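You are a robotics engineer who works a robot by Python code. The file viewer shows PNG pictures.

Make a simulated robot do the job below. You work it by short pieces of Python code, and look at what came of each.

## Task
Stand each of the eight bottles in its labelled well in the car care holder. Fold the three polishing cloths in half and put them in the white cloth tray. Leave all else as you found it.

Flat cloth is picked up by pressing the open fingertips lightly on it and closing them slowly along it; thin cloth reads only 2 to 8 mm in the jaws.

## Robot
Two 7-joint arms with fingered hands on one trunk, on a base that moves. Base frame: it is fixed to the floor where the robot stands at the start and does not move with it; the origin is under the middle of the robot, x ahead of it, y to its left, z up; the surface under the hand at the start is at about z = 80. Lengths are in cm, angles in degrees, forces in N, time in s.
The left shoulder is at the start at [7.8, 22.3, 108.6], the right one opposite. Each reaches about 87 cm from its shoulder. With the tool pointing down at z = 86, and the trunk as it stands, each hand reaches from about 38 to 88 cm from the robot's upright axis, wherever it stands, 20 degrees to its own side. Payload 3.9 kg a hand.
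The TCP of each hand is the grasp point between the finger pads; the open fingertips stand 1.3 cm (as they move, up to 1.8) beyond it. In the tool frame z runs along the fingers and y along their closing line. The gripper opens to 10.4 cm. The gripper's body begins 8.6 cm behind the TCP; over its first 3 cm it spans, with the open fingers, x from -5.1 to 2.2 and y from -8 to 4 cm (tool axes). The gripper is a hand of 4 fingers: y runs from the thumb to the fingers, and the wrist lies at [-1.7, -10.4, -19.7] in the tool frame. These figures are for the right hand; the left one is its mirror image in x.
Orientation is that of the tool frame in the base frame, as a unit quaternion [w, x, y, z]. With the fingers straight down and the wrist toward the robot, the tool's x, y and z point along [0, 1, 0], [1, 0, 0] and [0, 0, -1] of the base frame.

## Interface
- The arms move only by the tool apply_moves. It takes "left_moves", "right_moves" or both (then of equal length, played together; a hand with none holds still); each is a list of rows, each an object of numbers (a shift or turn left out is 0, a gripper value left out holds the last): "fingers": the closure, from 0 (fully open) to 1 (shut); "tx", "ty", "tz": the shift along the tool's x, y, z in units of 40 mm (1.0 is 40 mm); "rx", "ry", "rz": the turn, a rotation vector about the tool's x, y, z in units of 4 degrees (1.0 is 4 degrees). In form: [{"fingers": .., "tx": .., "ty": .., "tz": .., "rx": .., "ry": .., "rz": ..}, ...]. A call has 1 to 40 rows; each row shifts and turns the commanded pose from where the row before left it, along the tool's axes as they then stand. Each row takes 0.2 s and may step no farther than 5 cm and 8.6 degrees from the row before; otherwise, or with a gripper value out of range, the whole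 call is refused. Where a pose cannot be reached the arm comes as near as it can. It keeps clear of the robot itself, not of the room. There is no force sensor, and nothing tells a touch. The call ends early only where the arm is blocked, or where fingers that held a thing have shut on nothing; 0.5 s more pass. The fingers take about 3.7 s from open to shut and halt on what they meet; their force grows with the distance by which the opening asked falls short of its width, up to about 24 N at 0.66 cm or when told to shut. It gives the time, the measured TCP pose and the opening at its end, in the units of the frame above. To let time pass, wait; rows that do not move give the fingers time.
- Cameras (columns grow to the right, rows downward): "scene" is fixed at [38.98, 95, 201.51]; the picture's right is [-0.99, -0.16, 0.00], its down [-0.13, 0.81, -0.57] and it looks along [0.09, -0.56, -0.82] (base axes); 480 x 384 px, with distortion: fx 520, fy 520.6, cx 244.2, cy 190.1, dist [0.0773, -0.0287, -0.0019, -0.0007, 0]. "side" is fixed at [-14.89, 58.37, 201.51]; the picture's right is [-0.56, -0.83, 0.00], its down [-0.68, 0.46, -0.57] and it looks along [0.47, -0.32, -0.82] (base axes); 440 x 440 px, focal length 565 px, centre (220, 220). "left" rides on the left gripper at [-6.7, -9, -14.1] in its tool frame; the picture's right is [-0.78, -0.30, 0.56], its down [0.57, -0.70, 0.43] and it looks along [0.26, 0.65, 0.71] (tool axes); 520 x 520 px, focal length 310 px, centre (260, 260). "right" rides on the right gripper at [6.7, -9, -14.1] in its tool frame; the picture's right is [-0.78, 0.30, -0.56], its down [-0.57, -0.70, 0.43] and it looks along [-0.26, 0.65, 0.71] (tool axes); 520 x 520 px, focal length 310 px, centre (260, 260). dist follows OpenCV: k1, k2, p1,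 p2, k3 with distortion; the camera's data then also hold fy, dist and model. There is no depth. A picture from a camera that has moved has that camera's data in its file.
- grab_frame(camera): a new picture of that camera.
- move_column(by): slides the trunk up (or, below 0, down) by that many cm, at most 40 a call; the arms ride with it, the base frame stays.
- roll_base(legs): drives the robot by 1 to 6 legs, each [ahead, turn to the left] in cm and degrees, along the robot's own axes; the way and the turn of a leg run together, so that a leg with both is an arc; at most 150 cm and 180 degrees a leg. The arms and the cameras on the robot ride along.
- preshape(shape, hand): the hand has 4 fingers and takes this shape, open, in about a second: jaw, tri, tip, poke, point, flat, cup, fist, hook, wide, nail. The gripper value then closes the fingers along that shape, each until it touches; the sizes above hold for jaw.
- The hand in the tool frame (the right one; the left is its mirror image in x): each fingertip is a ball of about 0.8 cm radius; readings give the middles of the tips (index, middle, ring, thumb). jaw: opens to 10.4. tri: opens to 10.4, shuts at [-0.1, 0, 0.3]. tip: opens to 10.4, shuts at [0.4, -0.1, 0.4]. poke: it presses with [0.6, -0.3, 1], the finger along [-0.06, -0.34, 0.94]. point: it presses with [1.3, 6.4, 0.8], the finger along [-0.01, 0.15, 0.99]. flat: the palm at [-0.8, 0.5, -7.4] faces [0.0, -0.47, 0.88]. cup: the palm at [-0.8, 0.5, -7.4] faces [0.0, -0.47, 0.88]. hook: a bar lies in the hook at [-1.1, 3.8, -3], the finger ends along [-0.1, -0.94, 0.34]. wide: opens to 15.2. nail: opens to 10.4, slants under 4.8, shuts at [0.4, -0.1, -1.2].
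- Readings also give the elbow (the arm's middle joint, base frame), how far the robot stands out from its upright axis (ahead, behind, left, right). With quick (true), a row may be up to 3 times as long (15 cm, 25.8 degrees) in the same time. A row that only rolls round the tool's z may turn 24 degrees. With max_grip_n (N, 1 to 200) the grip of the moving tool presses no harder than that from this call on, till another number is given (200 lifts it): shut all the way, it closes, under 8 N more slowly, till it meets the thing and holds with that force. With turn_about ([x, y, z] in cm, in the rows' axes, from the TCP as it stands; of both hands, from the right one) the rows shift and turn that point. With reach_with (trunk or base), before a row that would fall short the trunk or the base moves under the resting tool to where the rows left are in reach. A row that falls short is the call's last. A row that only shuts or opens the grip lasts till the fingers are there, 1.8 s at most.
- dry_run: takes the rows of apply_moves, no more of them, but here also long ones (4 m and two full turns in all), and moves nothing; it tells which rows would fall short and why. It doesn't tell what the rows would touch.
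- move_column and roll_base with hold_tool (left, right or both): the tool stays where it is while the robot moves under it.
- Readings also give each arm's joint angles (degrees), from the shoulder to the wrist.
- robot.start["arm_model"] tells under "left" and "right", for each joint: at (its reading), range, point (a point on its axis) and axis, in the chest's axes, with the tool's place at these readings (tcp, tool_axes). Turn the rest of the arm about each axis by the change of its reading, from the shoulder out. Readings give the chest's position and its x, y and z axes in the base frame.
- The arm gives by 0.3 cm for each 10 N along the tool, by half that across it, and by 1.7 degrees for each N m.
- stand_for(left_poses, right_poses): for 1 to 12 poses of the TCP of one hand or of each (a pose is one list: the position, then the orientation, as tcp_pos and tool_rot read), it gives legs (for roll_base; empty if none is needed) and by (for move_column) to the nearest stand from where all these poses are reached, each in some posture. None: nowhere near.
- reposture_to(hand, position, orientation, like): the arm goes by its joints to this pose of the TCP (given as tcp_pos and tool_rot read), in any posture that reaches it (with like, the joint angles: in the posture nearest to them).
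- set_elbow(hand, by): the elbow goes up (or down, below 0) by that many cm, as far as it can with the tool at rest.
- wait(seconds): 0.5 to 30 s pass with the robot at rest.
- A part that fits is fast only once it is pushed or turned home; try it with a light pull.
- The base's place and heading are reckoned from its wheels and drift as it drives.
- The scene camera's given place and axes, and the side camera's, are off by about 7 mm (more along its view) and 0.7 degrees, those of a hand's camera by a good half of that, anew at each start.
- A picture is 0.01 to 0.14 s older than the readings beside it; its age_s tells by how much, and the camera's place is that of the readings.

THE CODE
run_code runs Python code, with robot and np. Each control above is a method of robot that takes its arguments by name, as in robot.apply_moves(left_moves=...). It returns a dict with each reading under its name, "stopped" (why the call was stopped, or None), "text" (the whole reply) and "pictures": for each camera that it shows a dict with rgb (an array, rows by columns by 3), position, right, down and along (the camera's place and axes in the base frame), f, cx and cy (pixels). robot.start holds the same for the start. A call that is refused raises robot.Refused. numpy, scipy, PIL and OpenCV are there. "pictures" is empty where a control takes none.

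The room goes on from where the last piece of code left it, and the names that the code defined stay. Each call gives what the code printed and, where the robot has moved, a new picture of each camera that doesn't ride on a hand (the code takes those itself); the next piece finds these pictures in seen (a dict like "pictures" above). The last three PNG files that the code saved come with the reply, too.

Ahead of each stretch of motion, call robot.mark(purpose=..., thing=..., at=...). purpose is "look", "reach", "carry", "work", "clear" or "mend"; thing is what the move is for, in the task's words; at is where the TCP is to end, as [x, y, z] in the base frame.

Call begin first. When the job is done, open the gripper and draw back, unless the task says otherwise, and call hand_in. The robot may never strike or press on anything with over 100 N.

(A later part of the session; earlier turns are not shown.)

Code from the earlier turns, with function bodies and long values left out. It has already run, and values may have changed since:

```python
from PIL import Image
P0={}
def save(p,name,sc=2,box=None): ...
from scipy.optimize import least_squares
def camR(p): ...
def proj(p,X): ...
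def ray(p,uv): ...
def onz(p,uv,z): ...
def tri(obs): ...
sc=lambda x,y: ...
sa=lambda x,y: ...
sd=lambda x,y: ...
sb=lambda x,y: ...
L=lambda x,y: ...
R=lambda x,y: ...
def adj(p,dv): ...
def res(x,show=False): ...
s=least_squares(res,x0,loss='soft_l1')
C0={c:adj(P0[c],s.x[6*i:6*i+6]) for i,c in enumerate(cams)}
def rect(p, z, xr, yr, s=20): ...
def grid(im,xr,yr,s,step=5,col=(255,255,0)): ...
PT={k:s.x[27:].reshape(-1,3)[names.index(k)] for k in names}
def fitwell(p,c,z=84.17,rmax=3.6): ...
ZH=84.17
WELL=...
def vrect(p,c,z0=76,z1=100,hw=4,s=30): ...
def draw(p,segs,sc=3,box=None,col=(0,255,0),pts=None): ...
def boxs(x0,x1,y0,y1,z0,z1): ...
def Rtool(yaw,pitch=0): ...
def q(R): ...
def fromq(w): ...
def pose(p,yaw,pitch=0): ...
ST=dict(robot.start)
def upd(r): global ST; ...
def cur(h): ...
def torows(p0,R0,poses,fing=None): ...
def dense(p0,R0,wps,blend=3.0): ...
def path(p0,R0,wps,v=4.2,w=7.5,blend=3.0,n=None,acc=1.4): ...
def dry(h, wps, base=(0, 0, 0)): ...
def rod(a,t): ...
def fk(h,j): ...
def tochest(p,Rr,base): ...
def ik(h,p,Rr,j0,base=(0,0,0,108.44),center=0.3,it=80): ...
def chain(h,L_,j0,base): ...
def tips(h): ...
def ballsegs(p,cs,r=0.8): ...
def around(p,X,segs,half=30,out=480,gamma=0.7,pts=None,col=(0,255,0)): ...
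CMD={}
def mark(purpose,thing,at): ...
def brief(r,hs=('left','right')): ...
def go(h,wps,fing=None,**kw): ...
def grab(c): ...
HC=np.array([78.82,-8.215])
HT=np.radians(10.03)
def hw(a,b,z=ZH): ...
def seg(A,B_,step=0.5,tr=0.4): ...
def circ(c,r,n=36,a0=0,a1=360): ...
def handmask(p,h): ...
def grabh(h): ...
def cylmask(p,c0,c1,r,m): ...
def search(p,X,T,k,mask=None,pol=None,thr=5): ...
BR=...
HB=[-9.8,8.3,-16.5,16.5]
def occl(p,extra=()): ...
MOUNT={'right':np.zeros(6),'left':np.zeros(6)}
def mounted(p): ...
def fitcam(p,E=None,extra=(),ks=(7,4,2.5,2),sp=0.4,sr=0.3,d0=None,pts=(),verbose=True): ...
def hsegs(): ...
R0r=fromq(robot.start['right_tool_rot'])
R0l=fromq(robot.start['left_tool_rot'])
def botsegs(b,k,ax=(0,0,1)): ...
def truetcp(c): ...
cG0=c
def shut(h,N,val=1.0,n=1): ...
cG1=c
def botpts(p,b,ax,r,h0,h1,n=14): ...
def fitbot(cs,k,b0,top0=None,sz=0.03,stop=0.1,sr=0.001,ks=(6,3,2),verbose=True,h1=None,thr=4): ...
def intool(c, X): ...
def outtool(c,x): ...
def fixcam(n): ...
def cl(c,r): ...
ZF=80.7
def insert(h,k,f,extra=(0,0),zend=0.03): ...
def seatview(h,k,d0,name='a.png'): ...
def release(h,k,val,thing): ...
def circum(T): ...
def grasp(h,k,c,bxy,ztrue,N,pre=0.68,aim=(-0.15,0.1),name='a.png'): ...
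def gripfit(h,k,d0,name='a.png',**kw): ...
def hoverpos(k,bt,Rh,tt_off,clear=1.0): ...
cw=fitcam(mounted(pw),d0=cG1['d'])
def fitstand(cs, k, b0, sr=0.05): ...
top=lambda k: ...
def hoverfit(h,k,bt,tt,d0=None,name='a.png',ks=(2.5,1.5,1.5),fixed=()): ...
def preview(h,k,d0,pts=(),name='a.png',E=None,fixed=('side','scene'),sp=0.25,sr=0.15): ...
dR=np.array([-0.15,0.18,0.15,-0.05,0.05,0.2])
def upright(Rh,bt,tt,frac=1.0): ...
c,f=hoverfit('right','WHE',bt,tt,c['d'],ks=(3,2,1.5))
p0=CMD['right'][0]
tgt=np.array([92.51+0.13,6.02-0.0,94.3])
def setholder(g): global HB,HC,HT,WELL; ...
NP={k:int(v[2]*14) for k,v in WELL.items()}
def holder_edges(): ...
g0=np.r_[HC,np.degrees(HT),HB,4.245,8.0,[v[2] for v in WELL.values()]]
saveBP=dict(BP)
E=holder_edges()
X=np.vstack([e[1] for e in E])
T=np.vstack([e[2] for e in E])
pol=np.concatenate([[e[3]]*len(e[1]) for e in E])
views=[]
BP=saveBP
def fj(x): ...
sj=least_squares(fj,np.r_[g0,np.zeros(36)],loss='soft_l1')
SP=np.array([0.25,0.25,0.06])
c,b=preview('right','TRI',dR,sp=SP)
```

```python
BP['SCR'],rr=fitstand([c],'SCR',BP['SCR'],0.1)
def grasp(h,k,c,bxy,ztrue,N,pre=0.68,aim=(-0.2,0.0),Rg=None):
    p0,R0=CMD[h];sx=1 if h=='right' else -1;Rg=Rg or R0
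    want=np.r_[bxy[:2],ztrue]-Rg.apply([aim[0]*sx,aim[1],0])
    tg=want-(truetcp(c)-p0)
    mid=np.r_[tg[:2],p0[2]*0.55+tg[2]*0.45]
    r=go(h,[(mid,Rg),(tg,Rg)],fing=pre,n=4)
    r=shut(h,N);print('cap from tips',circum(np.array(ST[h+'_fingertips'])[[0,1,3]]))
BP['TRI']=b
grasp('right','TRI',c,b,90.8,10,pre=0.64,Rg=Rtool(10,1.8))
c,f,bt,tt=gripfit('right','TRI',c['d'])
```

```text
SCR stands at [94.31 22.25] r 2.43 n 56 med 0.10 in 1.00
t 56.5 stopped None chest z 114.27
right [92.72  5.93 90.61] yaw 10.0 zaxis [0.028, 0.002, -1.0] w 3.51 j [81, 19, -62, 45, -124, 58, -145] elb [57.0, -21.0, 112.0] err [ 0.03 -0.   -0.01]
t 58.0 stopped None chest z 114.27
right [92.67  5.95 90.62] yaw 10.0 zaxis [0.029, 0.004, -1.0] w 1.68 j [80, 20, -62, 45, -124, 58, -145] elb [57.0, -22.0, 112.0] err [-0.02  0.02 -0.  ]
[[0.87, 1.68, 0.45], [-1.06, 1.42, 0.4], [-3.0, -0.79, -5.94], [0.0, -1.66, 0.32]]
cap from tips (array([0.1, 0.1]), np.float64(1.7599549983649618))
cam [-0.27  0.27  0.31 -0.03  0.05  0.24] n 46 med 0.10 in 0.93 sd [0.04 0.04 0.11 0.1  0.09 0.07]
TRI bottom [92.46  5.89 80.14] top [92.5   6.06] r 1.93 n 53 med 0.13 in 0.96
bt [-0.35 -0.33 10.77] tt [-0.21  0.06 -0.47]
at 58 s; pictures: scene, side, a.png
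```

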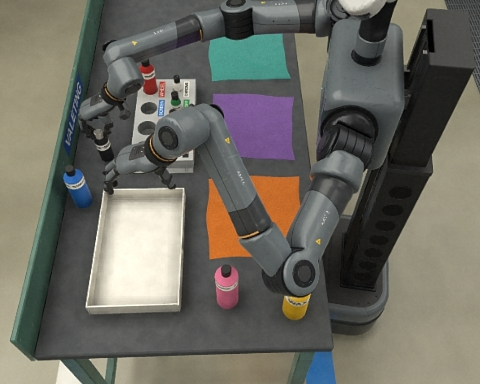

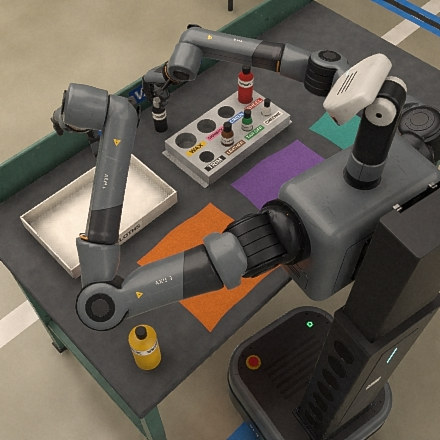

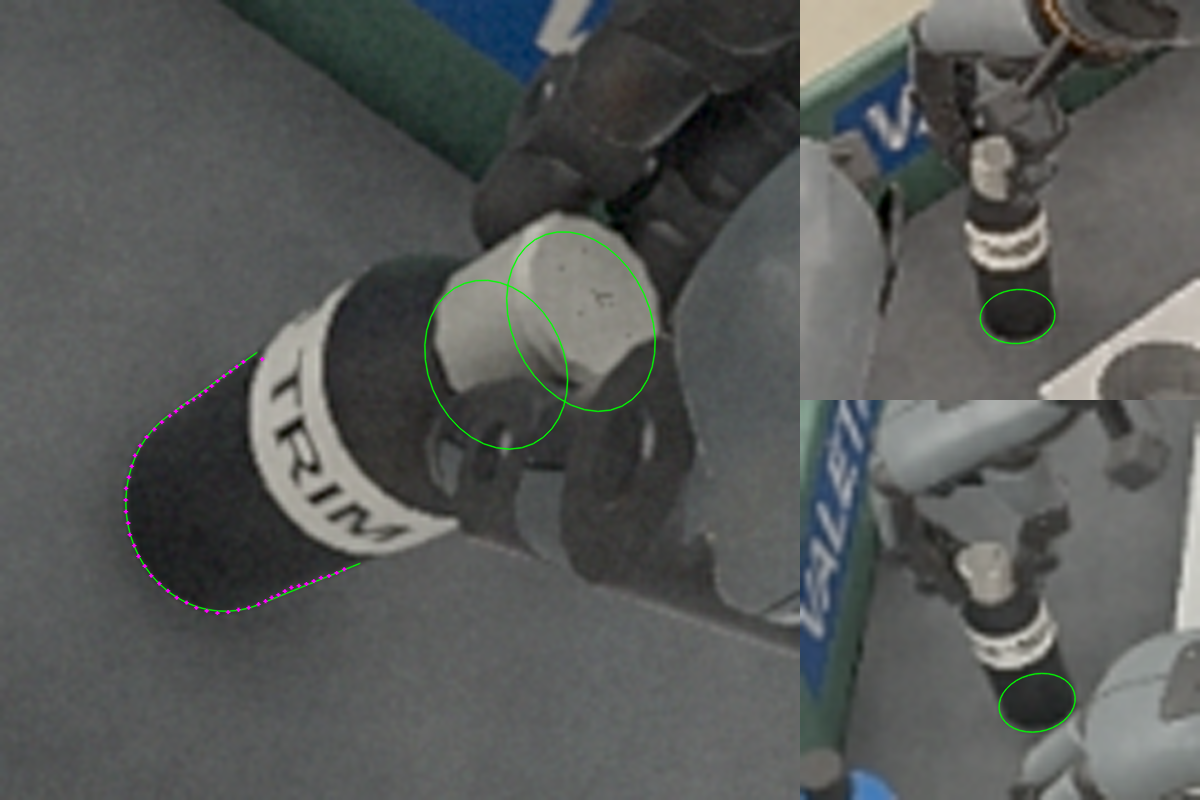

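```python
bt=np.array([-0.31,-0.38,10.63]);tt=np.array([-0.1,0.1,-0.62])
Rh=upright(Rtool(12),bt,tt);hov=hoverpos('TRI',bt,Rh,[-0.26,0.13,0.2],1.15)
p0=CMD['right'][0]
mark('carry','black TRIM bottle',hov-[0,0,4.6])
r=go('right',[(p0+[-0.5,0,7.6],None),([hov[0],hov[1],98.3],Rh),(hov,Rh)],blend=3.5,v=3.8,acc=1.1)
BP['TRI']=None
c,f=hoverfit('right','TRI',bt,tt,dR,ks=(3,2,1.5))
```

```text
t 60.7 stopped None chest z 114.26
right [72.68  2.79 95.86] yaw 11.8 zaxis [0.039, 0.025, -0.999] w 1.64 j [75, 47, -60, 107, -127, 78, -116] elb [54.0, -35.0, 114.0] err [-0.04 -0.02  0.1 ]
cam [-0.28  0.13  0.25 -0.09  0.17  0.16] n 121 med 0.09 in 0.98 sd [0.09 0.04 0.11 0.08 0.24 0.06]
cam [-0.26  0.13  0.28 -0.08  0.23  0.17] n 129 med 0.09 in 0.98 sd [0.08 0.04 0.1  0.07 0.21 0.06]
TRI bottom [72.47  2.94 85.45] top [72.48  2.76] r 1.93 n 43 med 0.13 in 0.95
bottom - well [-0.08  0.09  1.28] lean [ 0.   -0.18] in tool [-0.19 -0.32 10.64] was [-0.31 -0.38 10.63] true-told [-0.3   0.14  0.24]
at 61 s; pictures: scene, side, a.png
```

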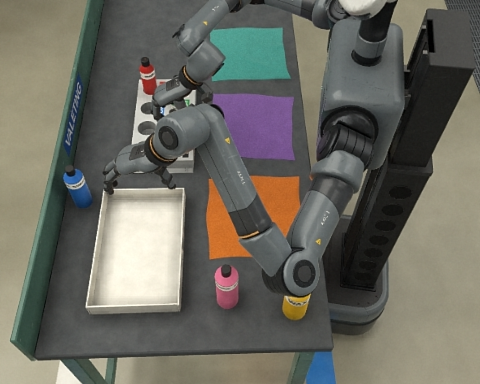

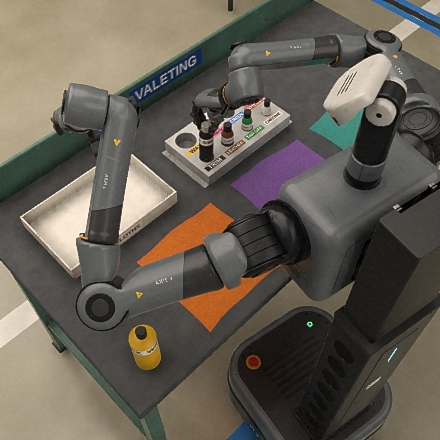

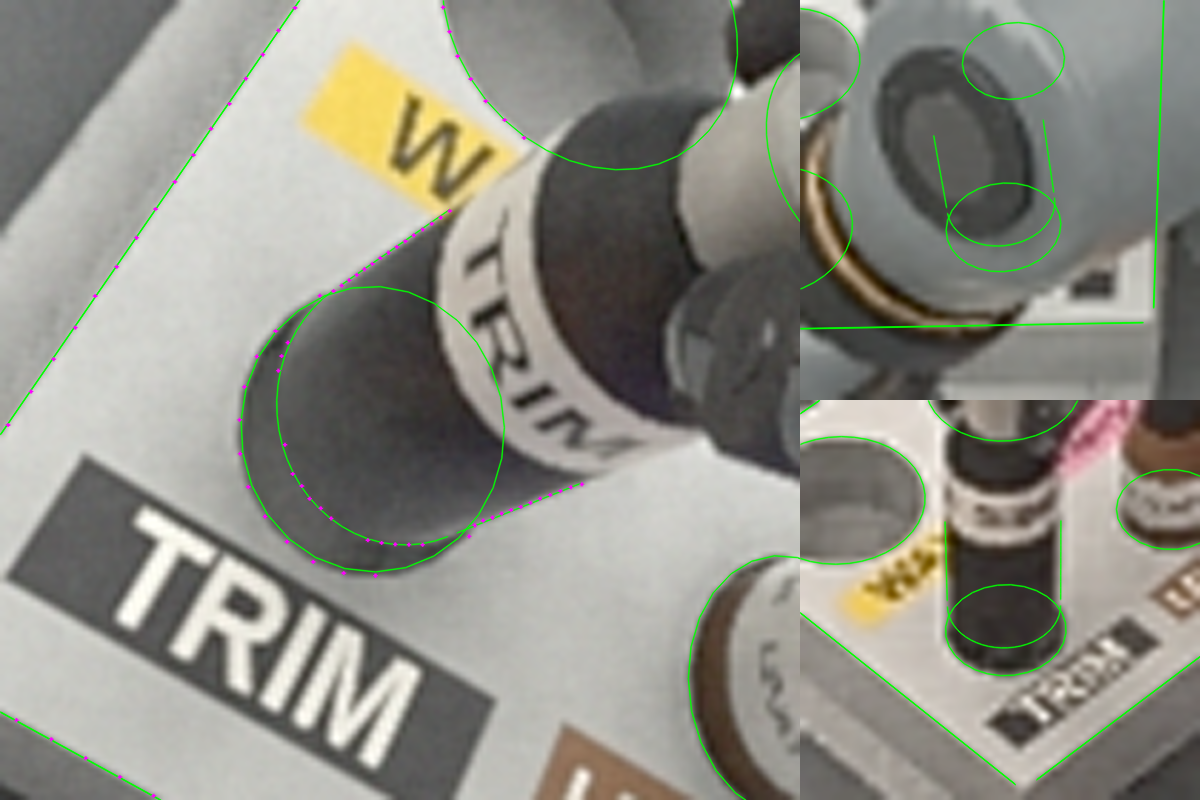

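```python
insert('right','TRI',f,extra=(0,0),zend=0.05)
c=seatview('right','TRI',c['d'])
```

```text
t 62.6 stopped None chest z 114.27
right [72.84  2.71 91.2 ] yaw 11.8 zaxis [0.039, 0.025, -0.999] w 1.52 j [71, 46, -64, 106, -132, 75, -115] elb [54.0, -35.0, 112.0] err [ 0.04 -0.05  0.14]
cam [-0.32  0.16  0.22 -0.08  0.14  0.18] n 106 med 0.07 in 1.00 sd [0.08 0.03 0.11 0.08 0.25 0.05]
at 63 s; pictures: scene, side, a.png
```

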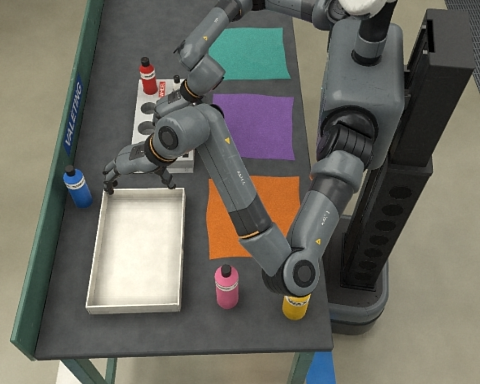

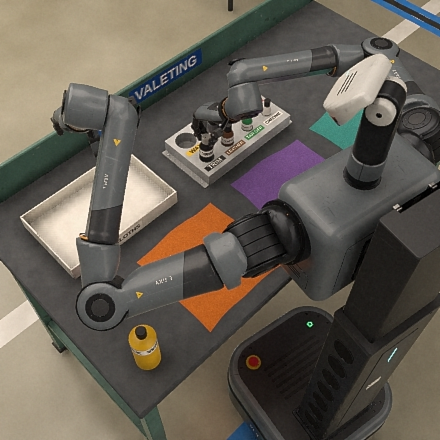

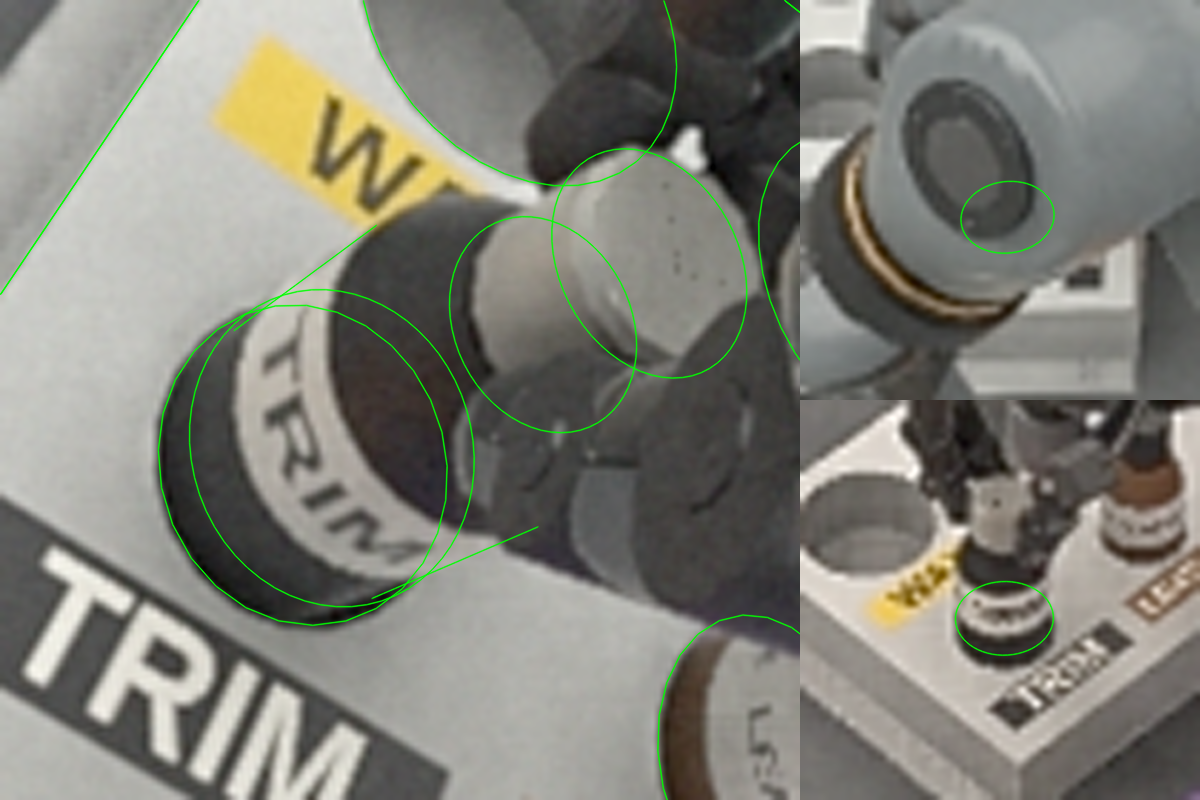

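```python
def go2(wl,wr,fl=None,fr=None,**kw):
    ex={k:kw.pop(k) for k in list(kw) if k in('max_grip_n','reach_with')}
    st={h:(CMD.get(h) or cur(h)) for h in('left','right')};w={'left':wl,'right':wr};n0=kw.pop('n',0)
    n=max(n0,*[len(path(*st[h],w[h],**kw)) for h in w])
    ps={h:path(*st[h],w[h],n=n,**kw) for h in w}
    return run2(ps['left'],ps['right'],fl,fr,**ex)
def run2(pl,pr_,fl=None,fr=None,**ex):
    st={h:(CMD.get(h) or cur(h)) for h in('left','right')};n=len(pl);assert n==len(pr_) and n<=40,n
    F=lambda f:None if f is None else (list(f) if hasattr(f,'__len__') else [f]*n)
    r=upd(robot.apply_moves(left_moves=torows(*st['left'],pl,F(fl)),right_moves=torows(*st['right'],pr_,F(fr)),**ex))
    CMD['left']=pl[-1];CMD['right']=pr_[-1];brief(r)
    if r['stopped'] or 'short' in r['text']: print(r['text']);CMD.clear()
    return r
BR['SCR']=(2.41,15.3,1.1)
release('right','TRI',0.54,'black TRIM bottle')
CMD.pop('left',None)
tgt=np.array([94.31+0.1,22.25+0.15,98.6])
mark('reach','blue SCREEN bottle',[tgt[0],tgt[1],94.8])
r=upd(robot.preshape(shape='tri',hand='left'))
p0=CMD['right'][0]
r=go2([([92.5,23.2,102.5],Rtool(0,1)),(tgt,Rtool(0,1.8))],[(p0+[0,0,6],None),([65,-27,101],Rtool(8))],fl=0.52,blend=4)
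pl=grabh('left');save(pl,'l.png',2)
```

```text
w 4.8
t 68.1 stopped None chest z 114.31
left [94.42 22.32 98.68] yaw -0.0 zaxis [0.033, 0.001, -0.999] w 5.03 j [58, 45, -39, 80, 45, -74, 37] elb [52.0, 37.0, 107.0] err [ 0.01 -0.08  0.08]
right [ 65.07 -27.02 101.08] yaw 8.3 zaxis [0.001, 0.004, -1.0] w 4.8 j [51, 119, -48, 128, -83, 45, -153] elb [27.0, -48.0, 127.0] err [ 0.07 -0.02  0.08]
at 68 s; pictures: scene, side, l.png
```

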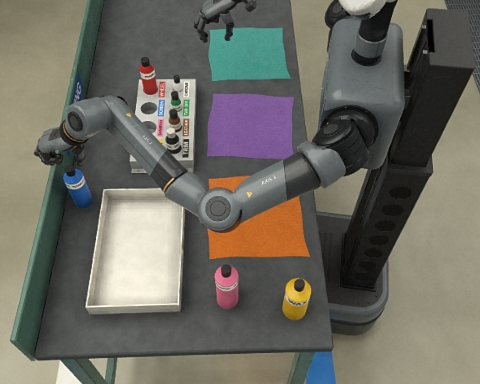

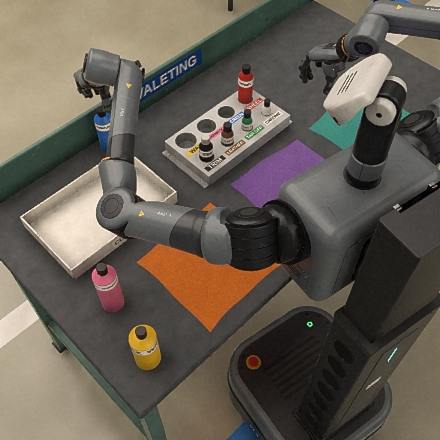

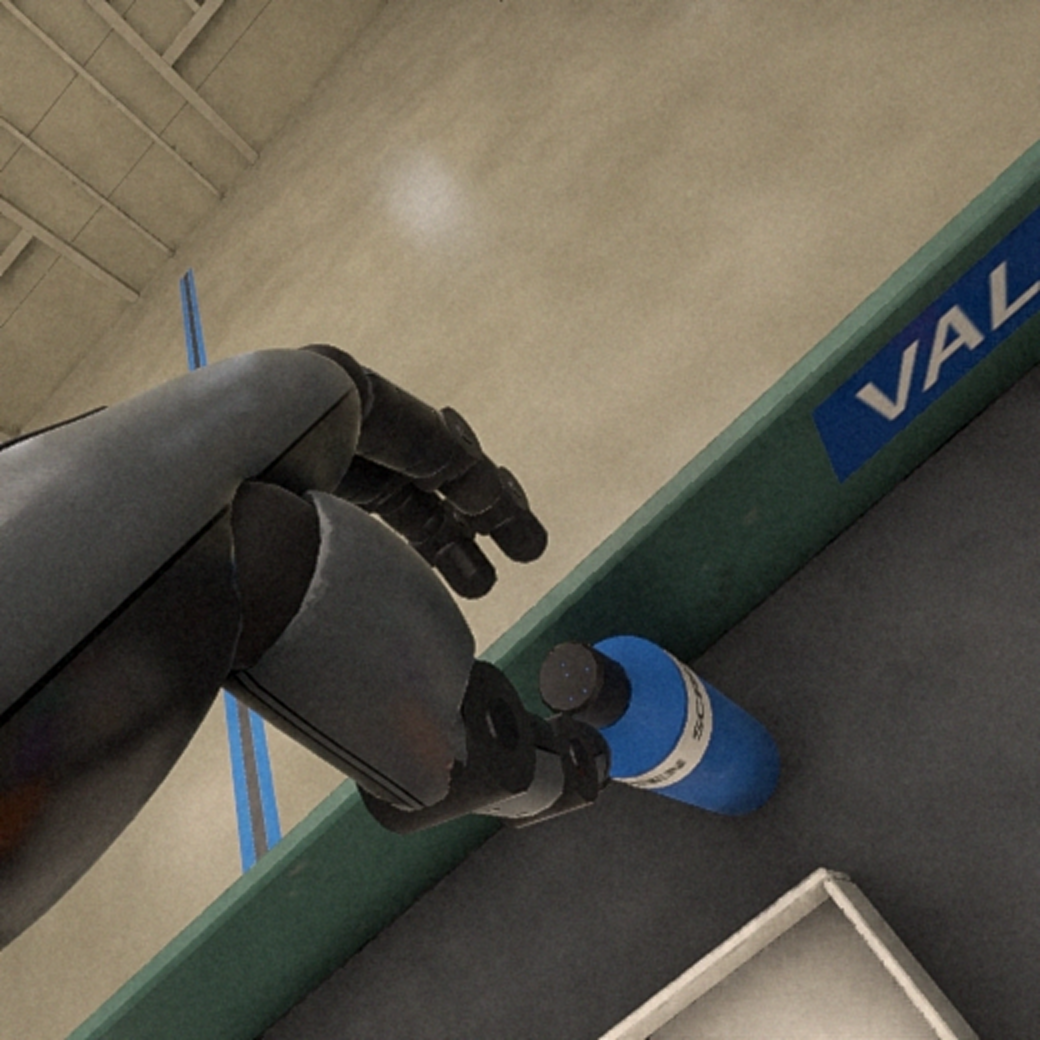

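```python
cT=views[1][0];cT=adj(cT,sj.x[23:29])
S1,e1=tri([(cT,np.array([488,461])/2),(C0['right'],np.array([514,103])/2),(C0['side'],np.array([85+262/6,55+235/6])),(cw,np.array([246,79])/2)])
S2,e2=tri([(cT,np.array([428,517])/2),(C0['right'],np.array([481,154])/2),(C0['side'],np.array([85+277/6,55+313/6])),(cw,np.array([229,140])/2)])
print(S1,e1,S2,e2)
# left: hand offset at the start taken out of the mount
dstart=np.array([-0.03,0.35,-0.03,-0.27,0.01,-0.22])
tot=s.x[12:18]+0.7*dstart
handoff=np.array([0.0,-0.3,-0.1])
MOUNT['left']=np.r_[R0l.inv().apply(tot[:3]-handoff),R0l.inv().apply(tot[3:])];print(MOUNT['left'])
ptsL=[(PT['tFR'],np.array([826,868])/2),(top('SCR'),np.array([571,676])/2),(S1,np.array([812,412])/2),(S2,np.array([840,484])/2)]
def fitpts(p,pts,d0,sp=0.4,sr=0.2):
    f=lambda d:np.concatenate([(proj(adj(p,d),X)[0]-uv)/0.8 for X,uv in pts]+[(d-d0)[:3]/sp,(d-d0)[3:]/sr])
    sol=least_squares(f,d0);c=adj(p,sol.x);c['d']=sol.x;print('cam',sol.x,'res',(sol.fun[:-6]*0.8).round(1));return c
c=fitpts(mounted(pl),ptsL,np.r_[handoff,0,0,0])
b,_=fitstand([c],'SCR',BP['SCR'],0.01)
print('true tcp',truetcp(c),'true-told',truetcp(c)-c['tcp'][0],'bottle - true tcp',b-truetcp(c))
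T=np.array([outtool(c,t) for t in c['tipsT'][[0,1,3]]])
im=around(c,truetcp(c),botsegs(b,'SCR')+ballsegs(c,T),130,1040)
o=[around(fixcam(n),top('SCR')+[0,0,2],botsegs(b,'SCR')+ballsegs(C0[n],T),30,520) for n in('side','scene')]
Image.fromarray(np.hstack([im,np.vstack(o)])).save('a.png')
```

```text
[101.6   10.33  89.37] [[-1.3, 1.0], [-0.6, -0.6], [-0.1, -1.1], [-0.1, 1.7]] [101.32  10.43  84.51] [[1.3, -2.5], [1.4, -3.5], [-0.2, -0.9], [-3.7, 10.0]]
[ 0.24  0.37  0.43  0.53 -0.29 -0.01]
cam [-0.15 -0.19 -0.12 -0.07 -0.07 -0.41] res [-1.  -0.8 -1.   0.7  1.8  1.9  0.7 -2.1]
SCR stands at [94.4  22.29] r 2.44 n 54 med 0.14 in 0.98
true tcp [94.33 22.05 98.56] true-told [-0.09 -0.27 -0.12] bottle - true tcp [  0.07   0.24 -18.41]
at 68 s; pictures: a.png
```

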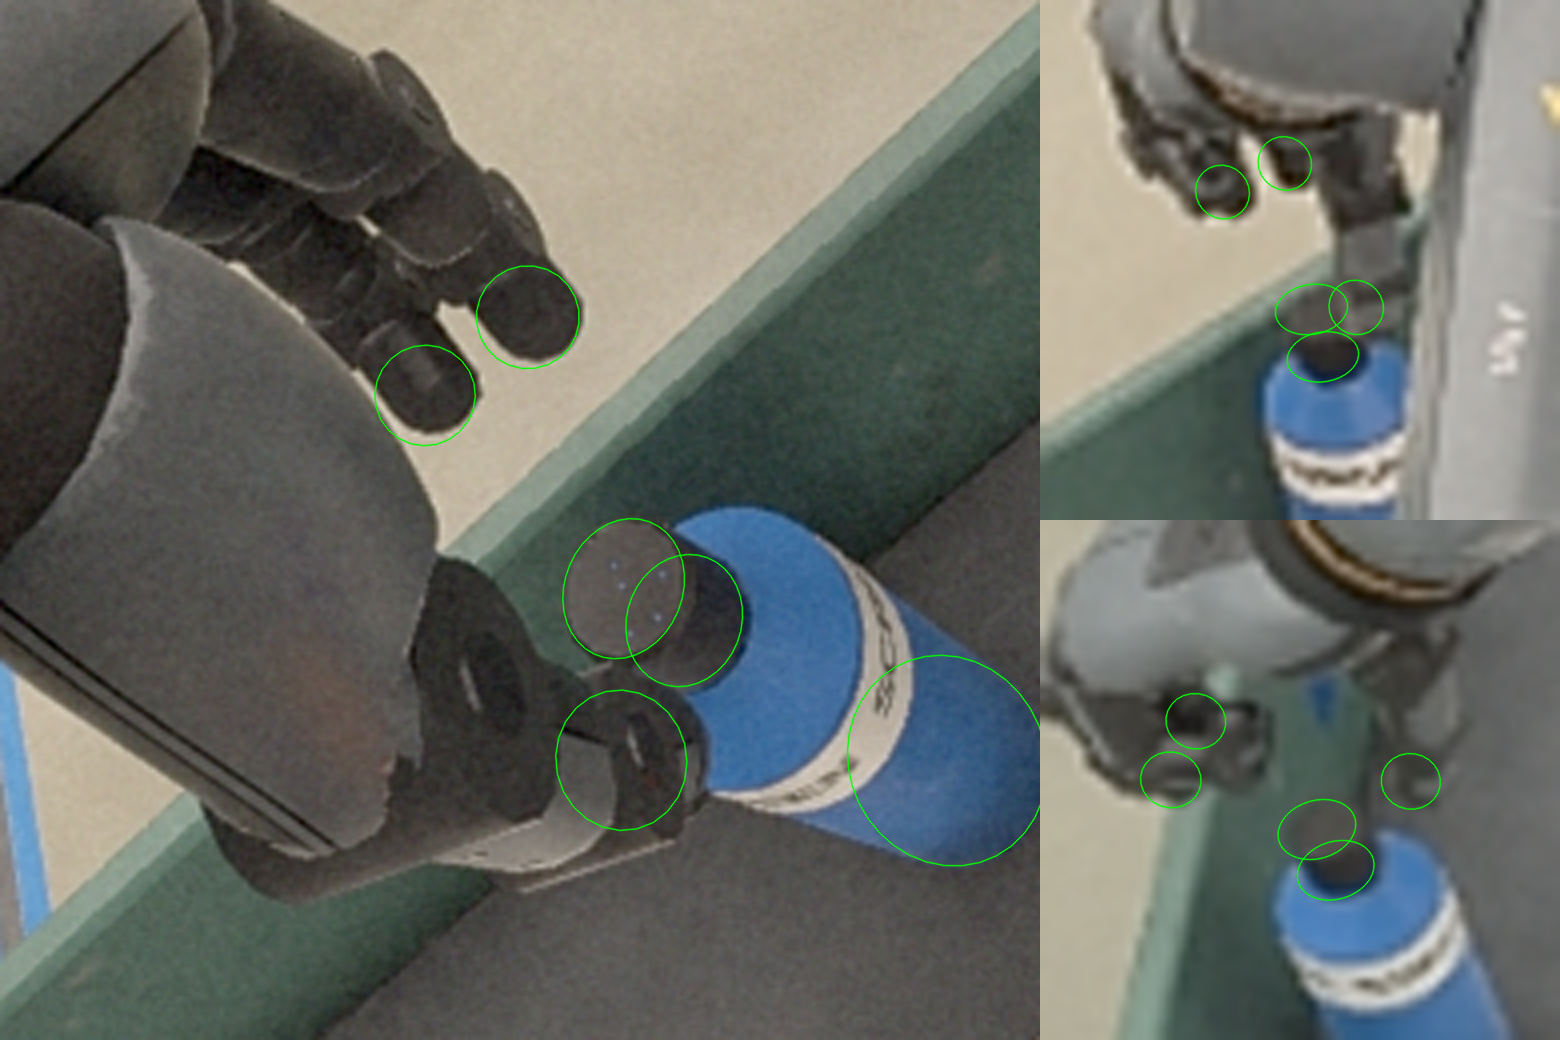

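```python
def toolcam(h,m):
    p=P0[h];Rr=R0r if h=='right' else R0l;t=np.array(robot.start[h+'_tcp_pos'])
    c=dict(position=Rr.inv().apply(p['position']-t),right=Rr.inv().apply(p['right']),down=Rr.inv().apply(p['down']),along=Rr.inv().apply(p['along']),f=p['f'],cx=260,cy=260)
    return adj(c,m)
cr=toolcam('right',MOUNT['right'])
feat=[((726,528),(308,491),8.5,2),((781,523),(243,483),7.5,2),((793,683),(231,672),7,2),((552,724),(511,722),10.5,1),((468,807),(597,816),13,1),((440,905),(626,917),14.2,.4),((545,497),(505,480),21.8,.3),((592,531),(452,517),22.6,.3),((718,387),(320,345),12.5,1.5)]
m0=MOUNT['left'].copy()
def ff(x):
    clc=toolcam('left',x[:6]);o=[]
    for (a,b_,dp,sd_),d in zip(feat,x[6:]):
        rr=ray(cr,np.array(a)/2);X=cr['position']+rr*d/(rr@cr['along']);X=X*[-1,1,1]
        o+=list((proj(clc,X)[0]-np.array(b_)/2)/0.7)+[(d-dp)/sd_]
    return np.r_[o,(x[:3]-m0[:3])/0.3,(x[3:6]-m0[3:])/0.2]
sl=least_squares(ff,np.r_[m0,[f_[2] for f_ in feat]]);print(m0,sl.x,sl.fun.round(1))
MOUNT['left']=sl.x[:6]
c=fitpts(mounted(pl),ptsL[:3],np.r_[handoff,0,0,0],sp=0.3)
b,_=fitstand([c],'SCR',BP['SCR'],0.01)
print('true tcp',truetcp(c),'true-told',truetcp(c)-c['tcp'][0],'bottle - true tcp',b-truetcp(c))
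T=np.array([outtool(c,t) for t in c['tipsT'][[0,1,3]]])
im=around(c,truetcp(c),botsegs(b,'SCR')+ballsegs(c,T),130,1040)
o=[around(fixcam(n),top('SCR')+[0,0,2],botsegs(b,'SCR')+ballsegs(C0[n],T),30,520) for n in('side','scene')]
Image.fromarray(np.hstack([im,np.vstack(o)])).save('a.png')
```

```text
[ 0.24  0.37  0.43  0.53 -0.29 -0.01] [ 0.66  0.33  0.66  0.6  -0.03  0.08  8.58  8.16  8.53  9.63 12.48 14.19 21.78 22.64 12.53] [ 1.  -0.1  0.   0.5 -0.2  0.3 -0.6  0.8  0.8 -0.4 -0.2 -0.9  0.3 -1.6 -0.5 -1.3  1.8 -0.  -0.7 -0.1 -0.1  1.2 -0.4  0.1 -0.3  0.   0.   1.4 -0.2
  0.7  0.3  1.3  0.4]
cam [-0.04 -0.65 -0.02 -0.1  -0.01 -0.35] res [-0.2 -1.1 -1.3  0.5  2.1  0.5]
SCR stands at [94.37 22.35] r 2.43 n 54 med 0.11 in 0.96
true tcp [94.42 21.59 98.65] true-told [ 0.   -0.73 -0.03] bottle - true tcp [ -0.05   0.76 -18.5 ]
at 68 s; pictures: a.png
```

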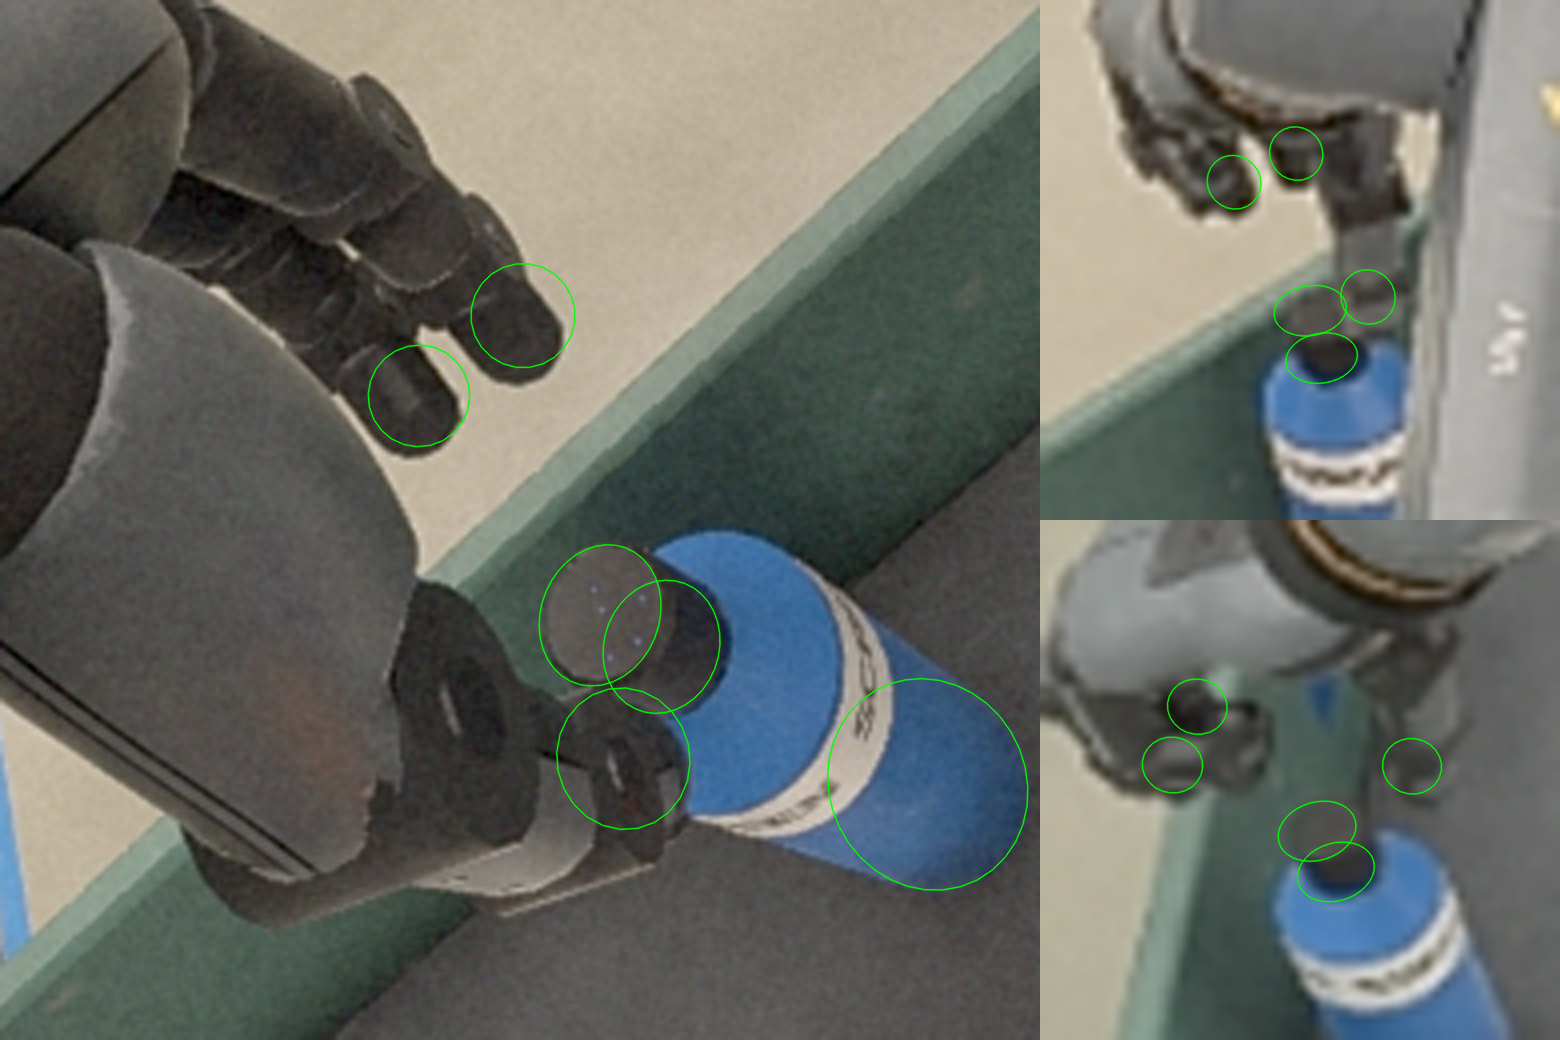

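```python
BP['SCR']=b;BR['SCR']=(2.42,15.3,1.1)
dL=c['d'].copy()
grasp('left','SCR',c,b,94.85,16,pre=0.66,aim=(-0.3,0.0))
def gripfit(h,k,d0,name='a.png'):
    pr=grabh(h);c=adj(mounted(pr),d0);c['d']=np.array(d0)
    f=fitbot([c],k,BP[k],stop=0.1,sz=0.02)
    bt=intool(c,f['b']);tt=intool(c,f['top']);print('bt',bt,'tt',tt)
    sg=hsegs()+f['segs'][0]+[cl(f['top'],BR[k][2])]
    Image.fromarray(np.hstack([around(c,BP[k]+[0,0,BR[k][1]*0.6],sg,100,800,pts=f['Q'][0]),np.vstack([around(fixcam(n),BP[k]+[0,0,BR[k][1]*0.6],botsegs(f['b'],k)[:1],40,400) for n in('side','scene')])])).save(name)
    return c,f,bt,tt
c,f,bt,tt=gripfit('left','SCR',dL)
```

```text
t 69.2 stopped None chest z 114.32
left [94.43 22.84 94.87] yaw -0.0 zaxis [0.033, 0.001, -0.999] w 3.55 j [55, 44, -39, 80, 43, -71, 37] elb [52.0, 37.0, 106.0] err [ 0.07 -0.02  0.07]
t 70.9 stopped None chest z 114.31
left [94.42 22.84 94.87] yaw -0.0 zaxis [0.033, 0.001, -0.999] w 1.6 j [55, 44, -39, 80, 43, -71, 37] elb [52.0, 37.0, 106.0] err [ 0.06 -0.02  0.07]
[[-0.79, 1.49, 0.38], [1.11, 1.03, 0.27], [2.9, -0.69, -5.72], [0.02, -1.91, 0.3]]
cap from tips (array([-0.18, -0.16]), np.float64(1.7597111149506905))
SCR bottom [94.35 22.36 80.15] top [94.38 22.28] r 2.42 n 55 med 0.10 in 0.96
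bt [ 0.25 -0.56 14.68] tt [ 0.17 -0.02 -0.61]
at 71 s; pictures: scene, side, a.png
```

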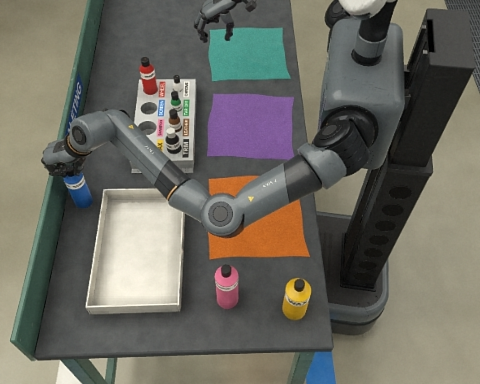

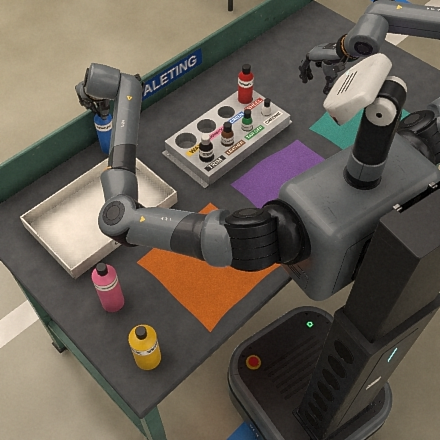

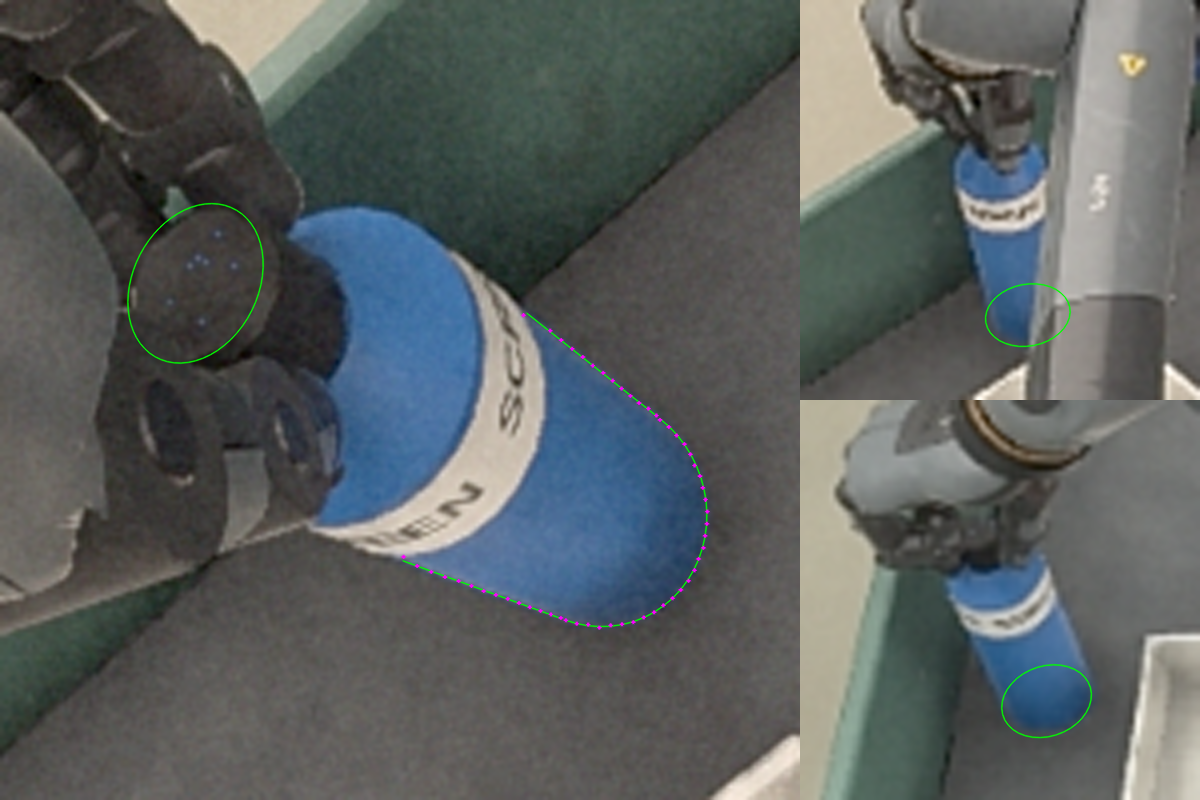

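```python
Rh=upright(Rtool(-12),bt,tt);hov=hoverpos('SCR',bt,Rh,[-0.05,-0.6,0.0],1.3)
p0=CMD['left'][0]
mark('carry','blue SCREEN bottle',hov-[0,0,4.75])
r=go('left',[(p0+[0,-0.3,7.4],None),([hov[0],hov[1],102.5],Rh),(hov,Rh)],blend=3.5,v=3.6,acc=0.9)
BP['SCR']=None
c,f=hoverfit('left','SCR',bt,tt,dL,ks=(3,2,1.5))
```

```text
t 74.9 stopped None chest z 114.4
left [ 83.73 -11.09 100.22] yaw -12.2 zaxis [0.034, -0.016, -0.999] w 1.33 j [72, 17, -54, 85, 36, -85, 58] elb [57.0, 22.0, 108.0] err [-0.02 -0.08  0.05]
cam [-0.21 -0.68 -0.11 -0.23 -0.02 -0.08] n 106 med 0.08 in 1.00 sd [0.13 0.11 0.05 0.17 0.23 0.11]
cam [-0.19 -0.71 -0.11 -0.19 -0.01 -0.03] n 117 med 0.08 in 0.99 sd [0.12 0.09 0.05 0.14 0.22 0.09]
SCR bottom [ 83.35 -11.98  85.37] top [ 83.58 -11.64] r 2.42 n 52 med 0.25 in 1.00
bottom - well [-0.34 -0.55  1.2 ] lean [0.23 0.33] in tool [ 0.01 -0.71 14.71] was [ 0.25 -0.56 14.68] true-told [-0.19 -0.76 -0.13]
at 75 s; pictures: scene, side, a.png
```

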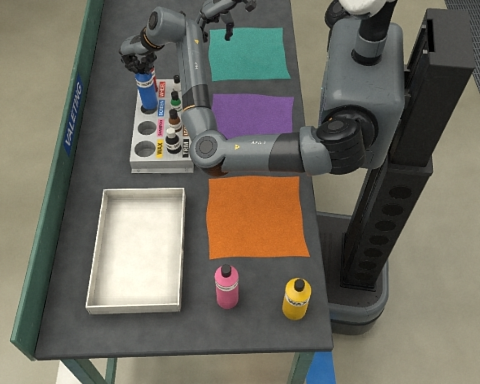

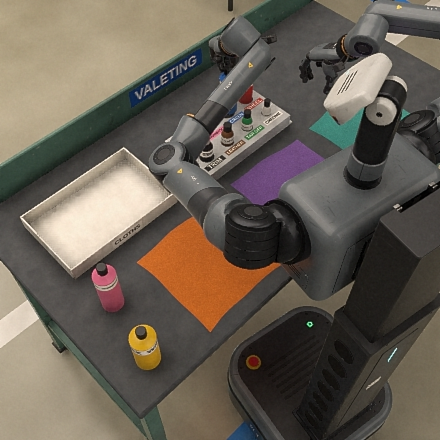

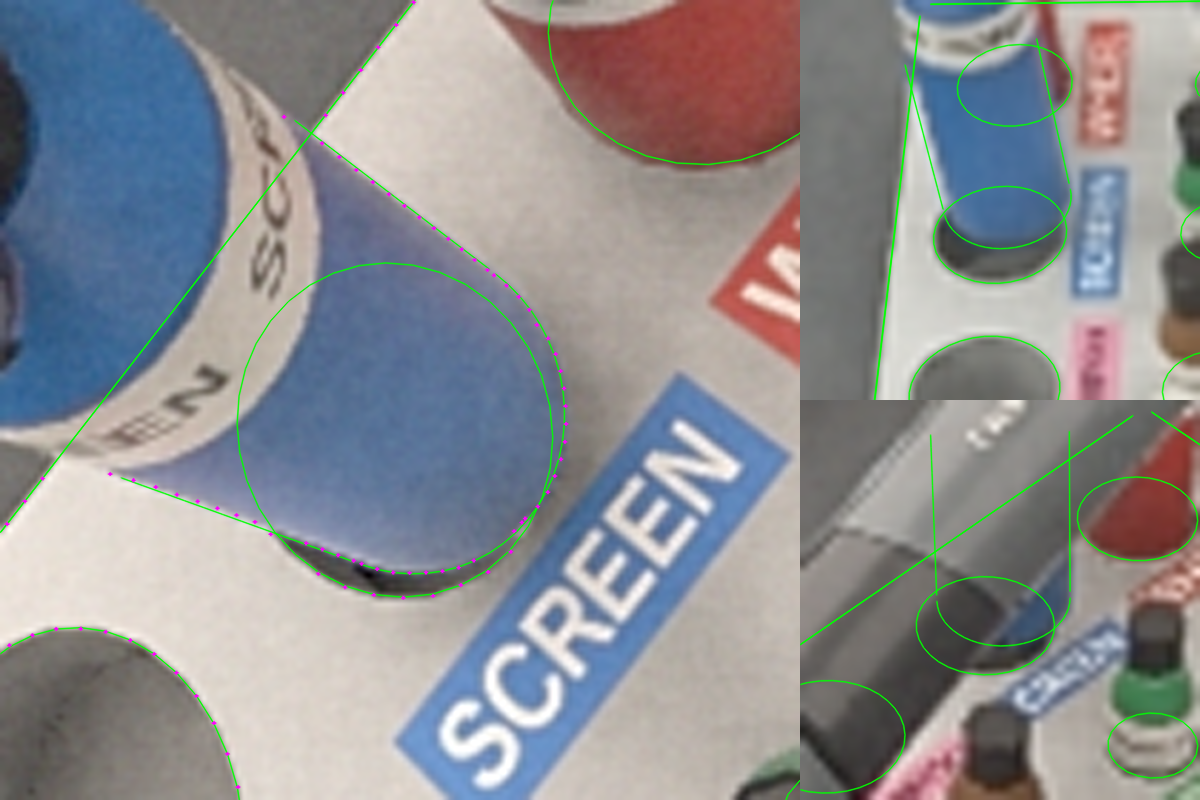

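```python
print(ST['left_fingertips'])
scn=fixcam('scene')
f2=fitbot([c,scn],'SCR',f['b'],f['top'],sz=0.3,stop=0.2,ks=(1.5,1.2));print(f2['b']-[*WELL['SCR'][:2],ZH],f2['top']-f2['b'])
f3=fitbot([c],'SCR',f['b'],f['top'],sz=0.3,stop=0.2,ks=(1.5,1.2));print(f3['b']-[*WELL['SCR'][:2],ZH])
Image.fromarray(np.hstack([around(scn,f['b']+[0,0,3],hsegs()+f2['segs'][1],25,700,pts=f2['Q'][1]),around(c,f['b']+[0,0,3],hsegs()+f2['segs'][0],80,700,pts=f2['Q'][0])])).save('a.png')
```

```text
[[-0.79, 1.49, 0.38], [1.13, 1.1, 0.4], [2.99, -0.51, -6.42], [0.04, -1.88, 0.25]]
SCR bottom [ 83.28 -12.01  85.66] top [ 83.61 -11.62] r 2.42 n 104 med 0.37 in 0.91
[-0.42 -0.59  1.49] [ 0.34  0.4  15.3 ]
SCR bottom [ 83.43 -11.95  85.04] top [ 83.76 -11.6 ] r 2.42 n 54 med 0.11 in 0.98
[-0.27 -0.53  0.87]
at 75 s; pictures: a.png
```

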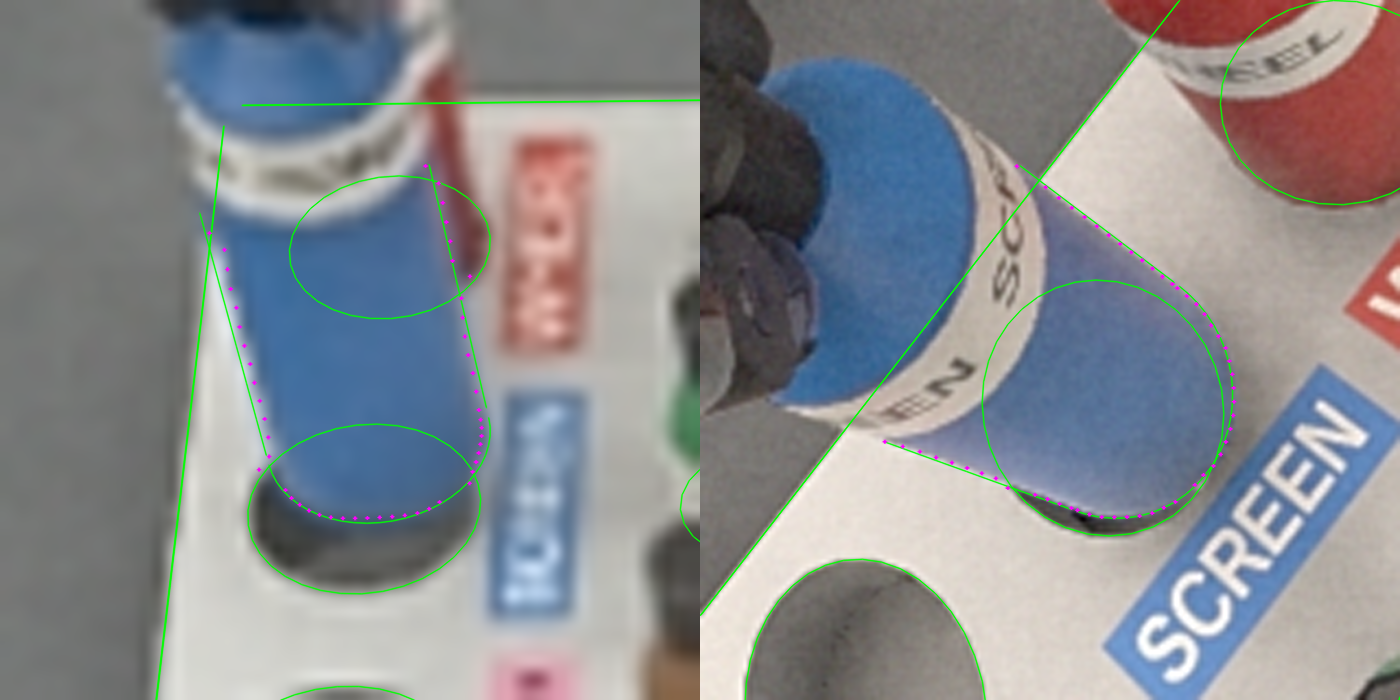

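```python
insert('left','SCR',f,extra=(0.01,0),zend=0.0)
c=seatview('left','SCR',c['d'])
```

```text
t 77.0 stopped None chest z 114.4
left [ 84.05 -10.61  95.51] yaw -12.2 zaxis [0.033, -0.015, -0.999] w 1.33 j [67, 17, -56, 85, 33, -81, 59] elb [56.0, 22.0, 106.0] err [-0.01 -0.1   0.02]
cam [-0.2  -0.58  0.13 -0.57  0.16 -0.18] n 88 med 0.08 in 1.00 sd [0.13 0.11 0.05 0.17 0.27 0.12]
at 77 s; pictures: scene, side, a.png
```

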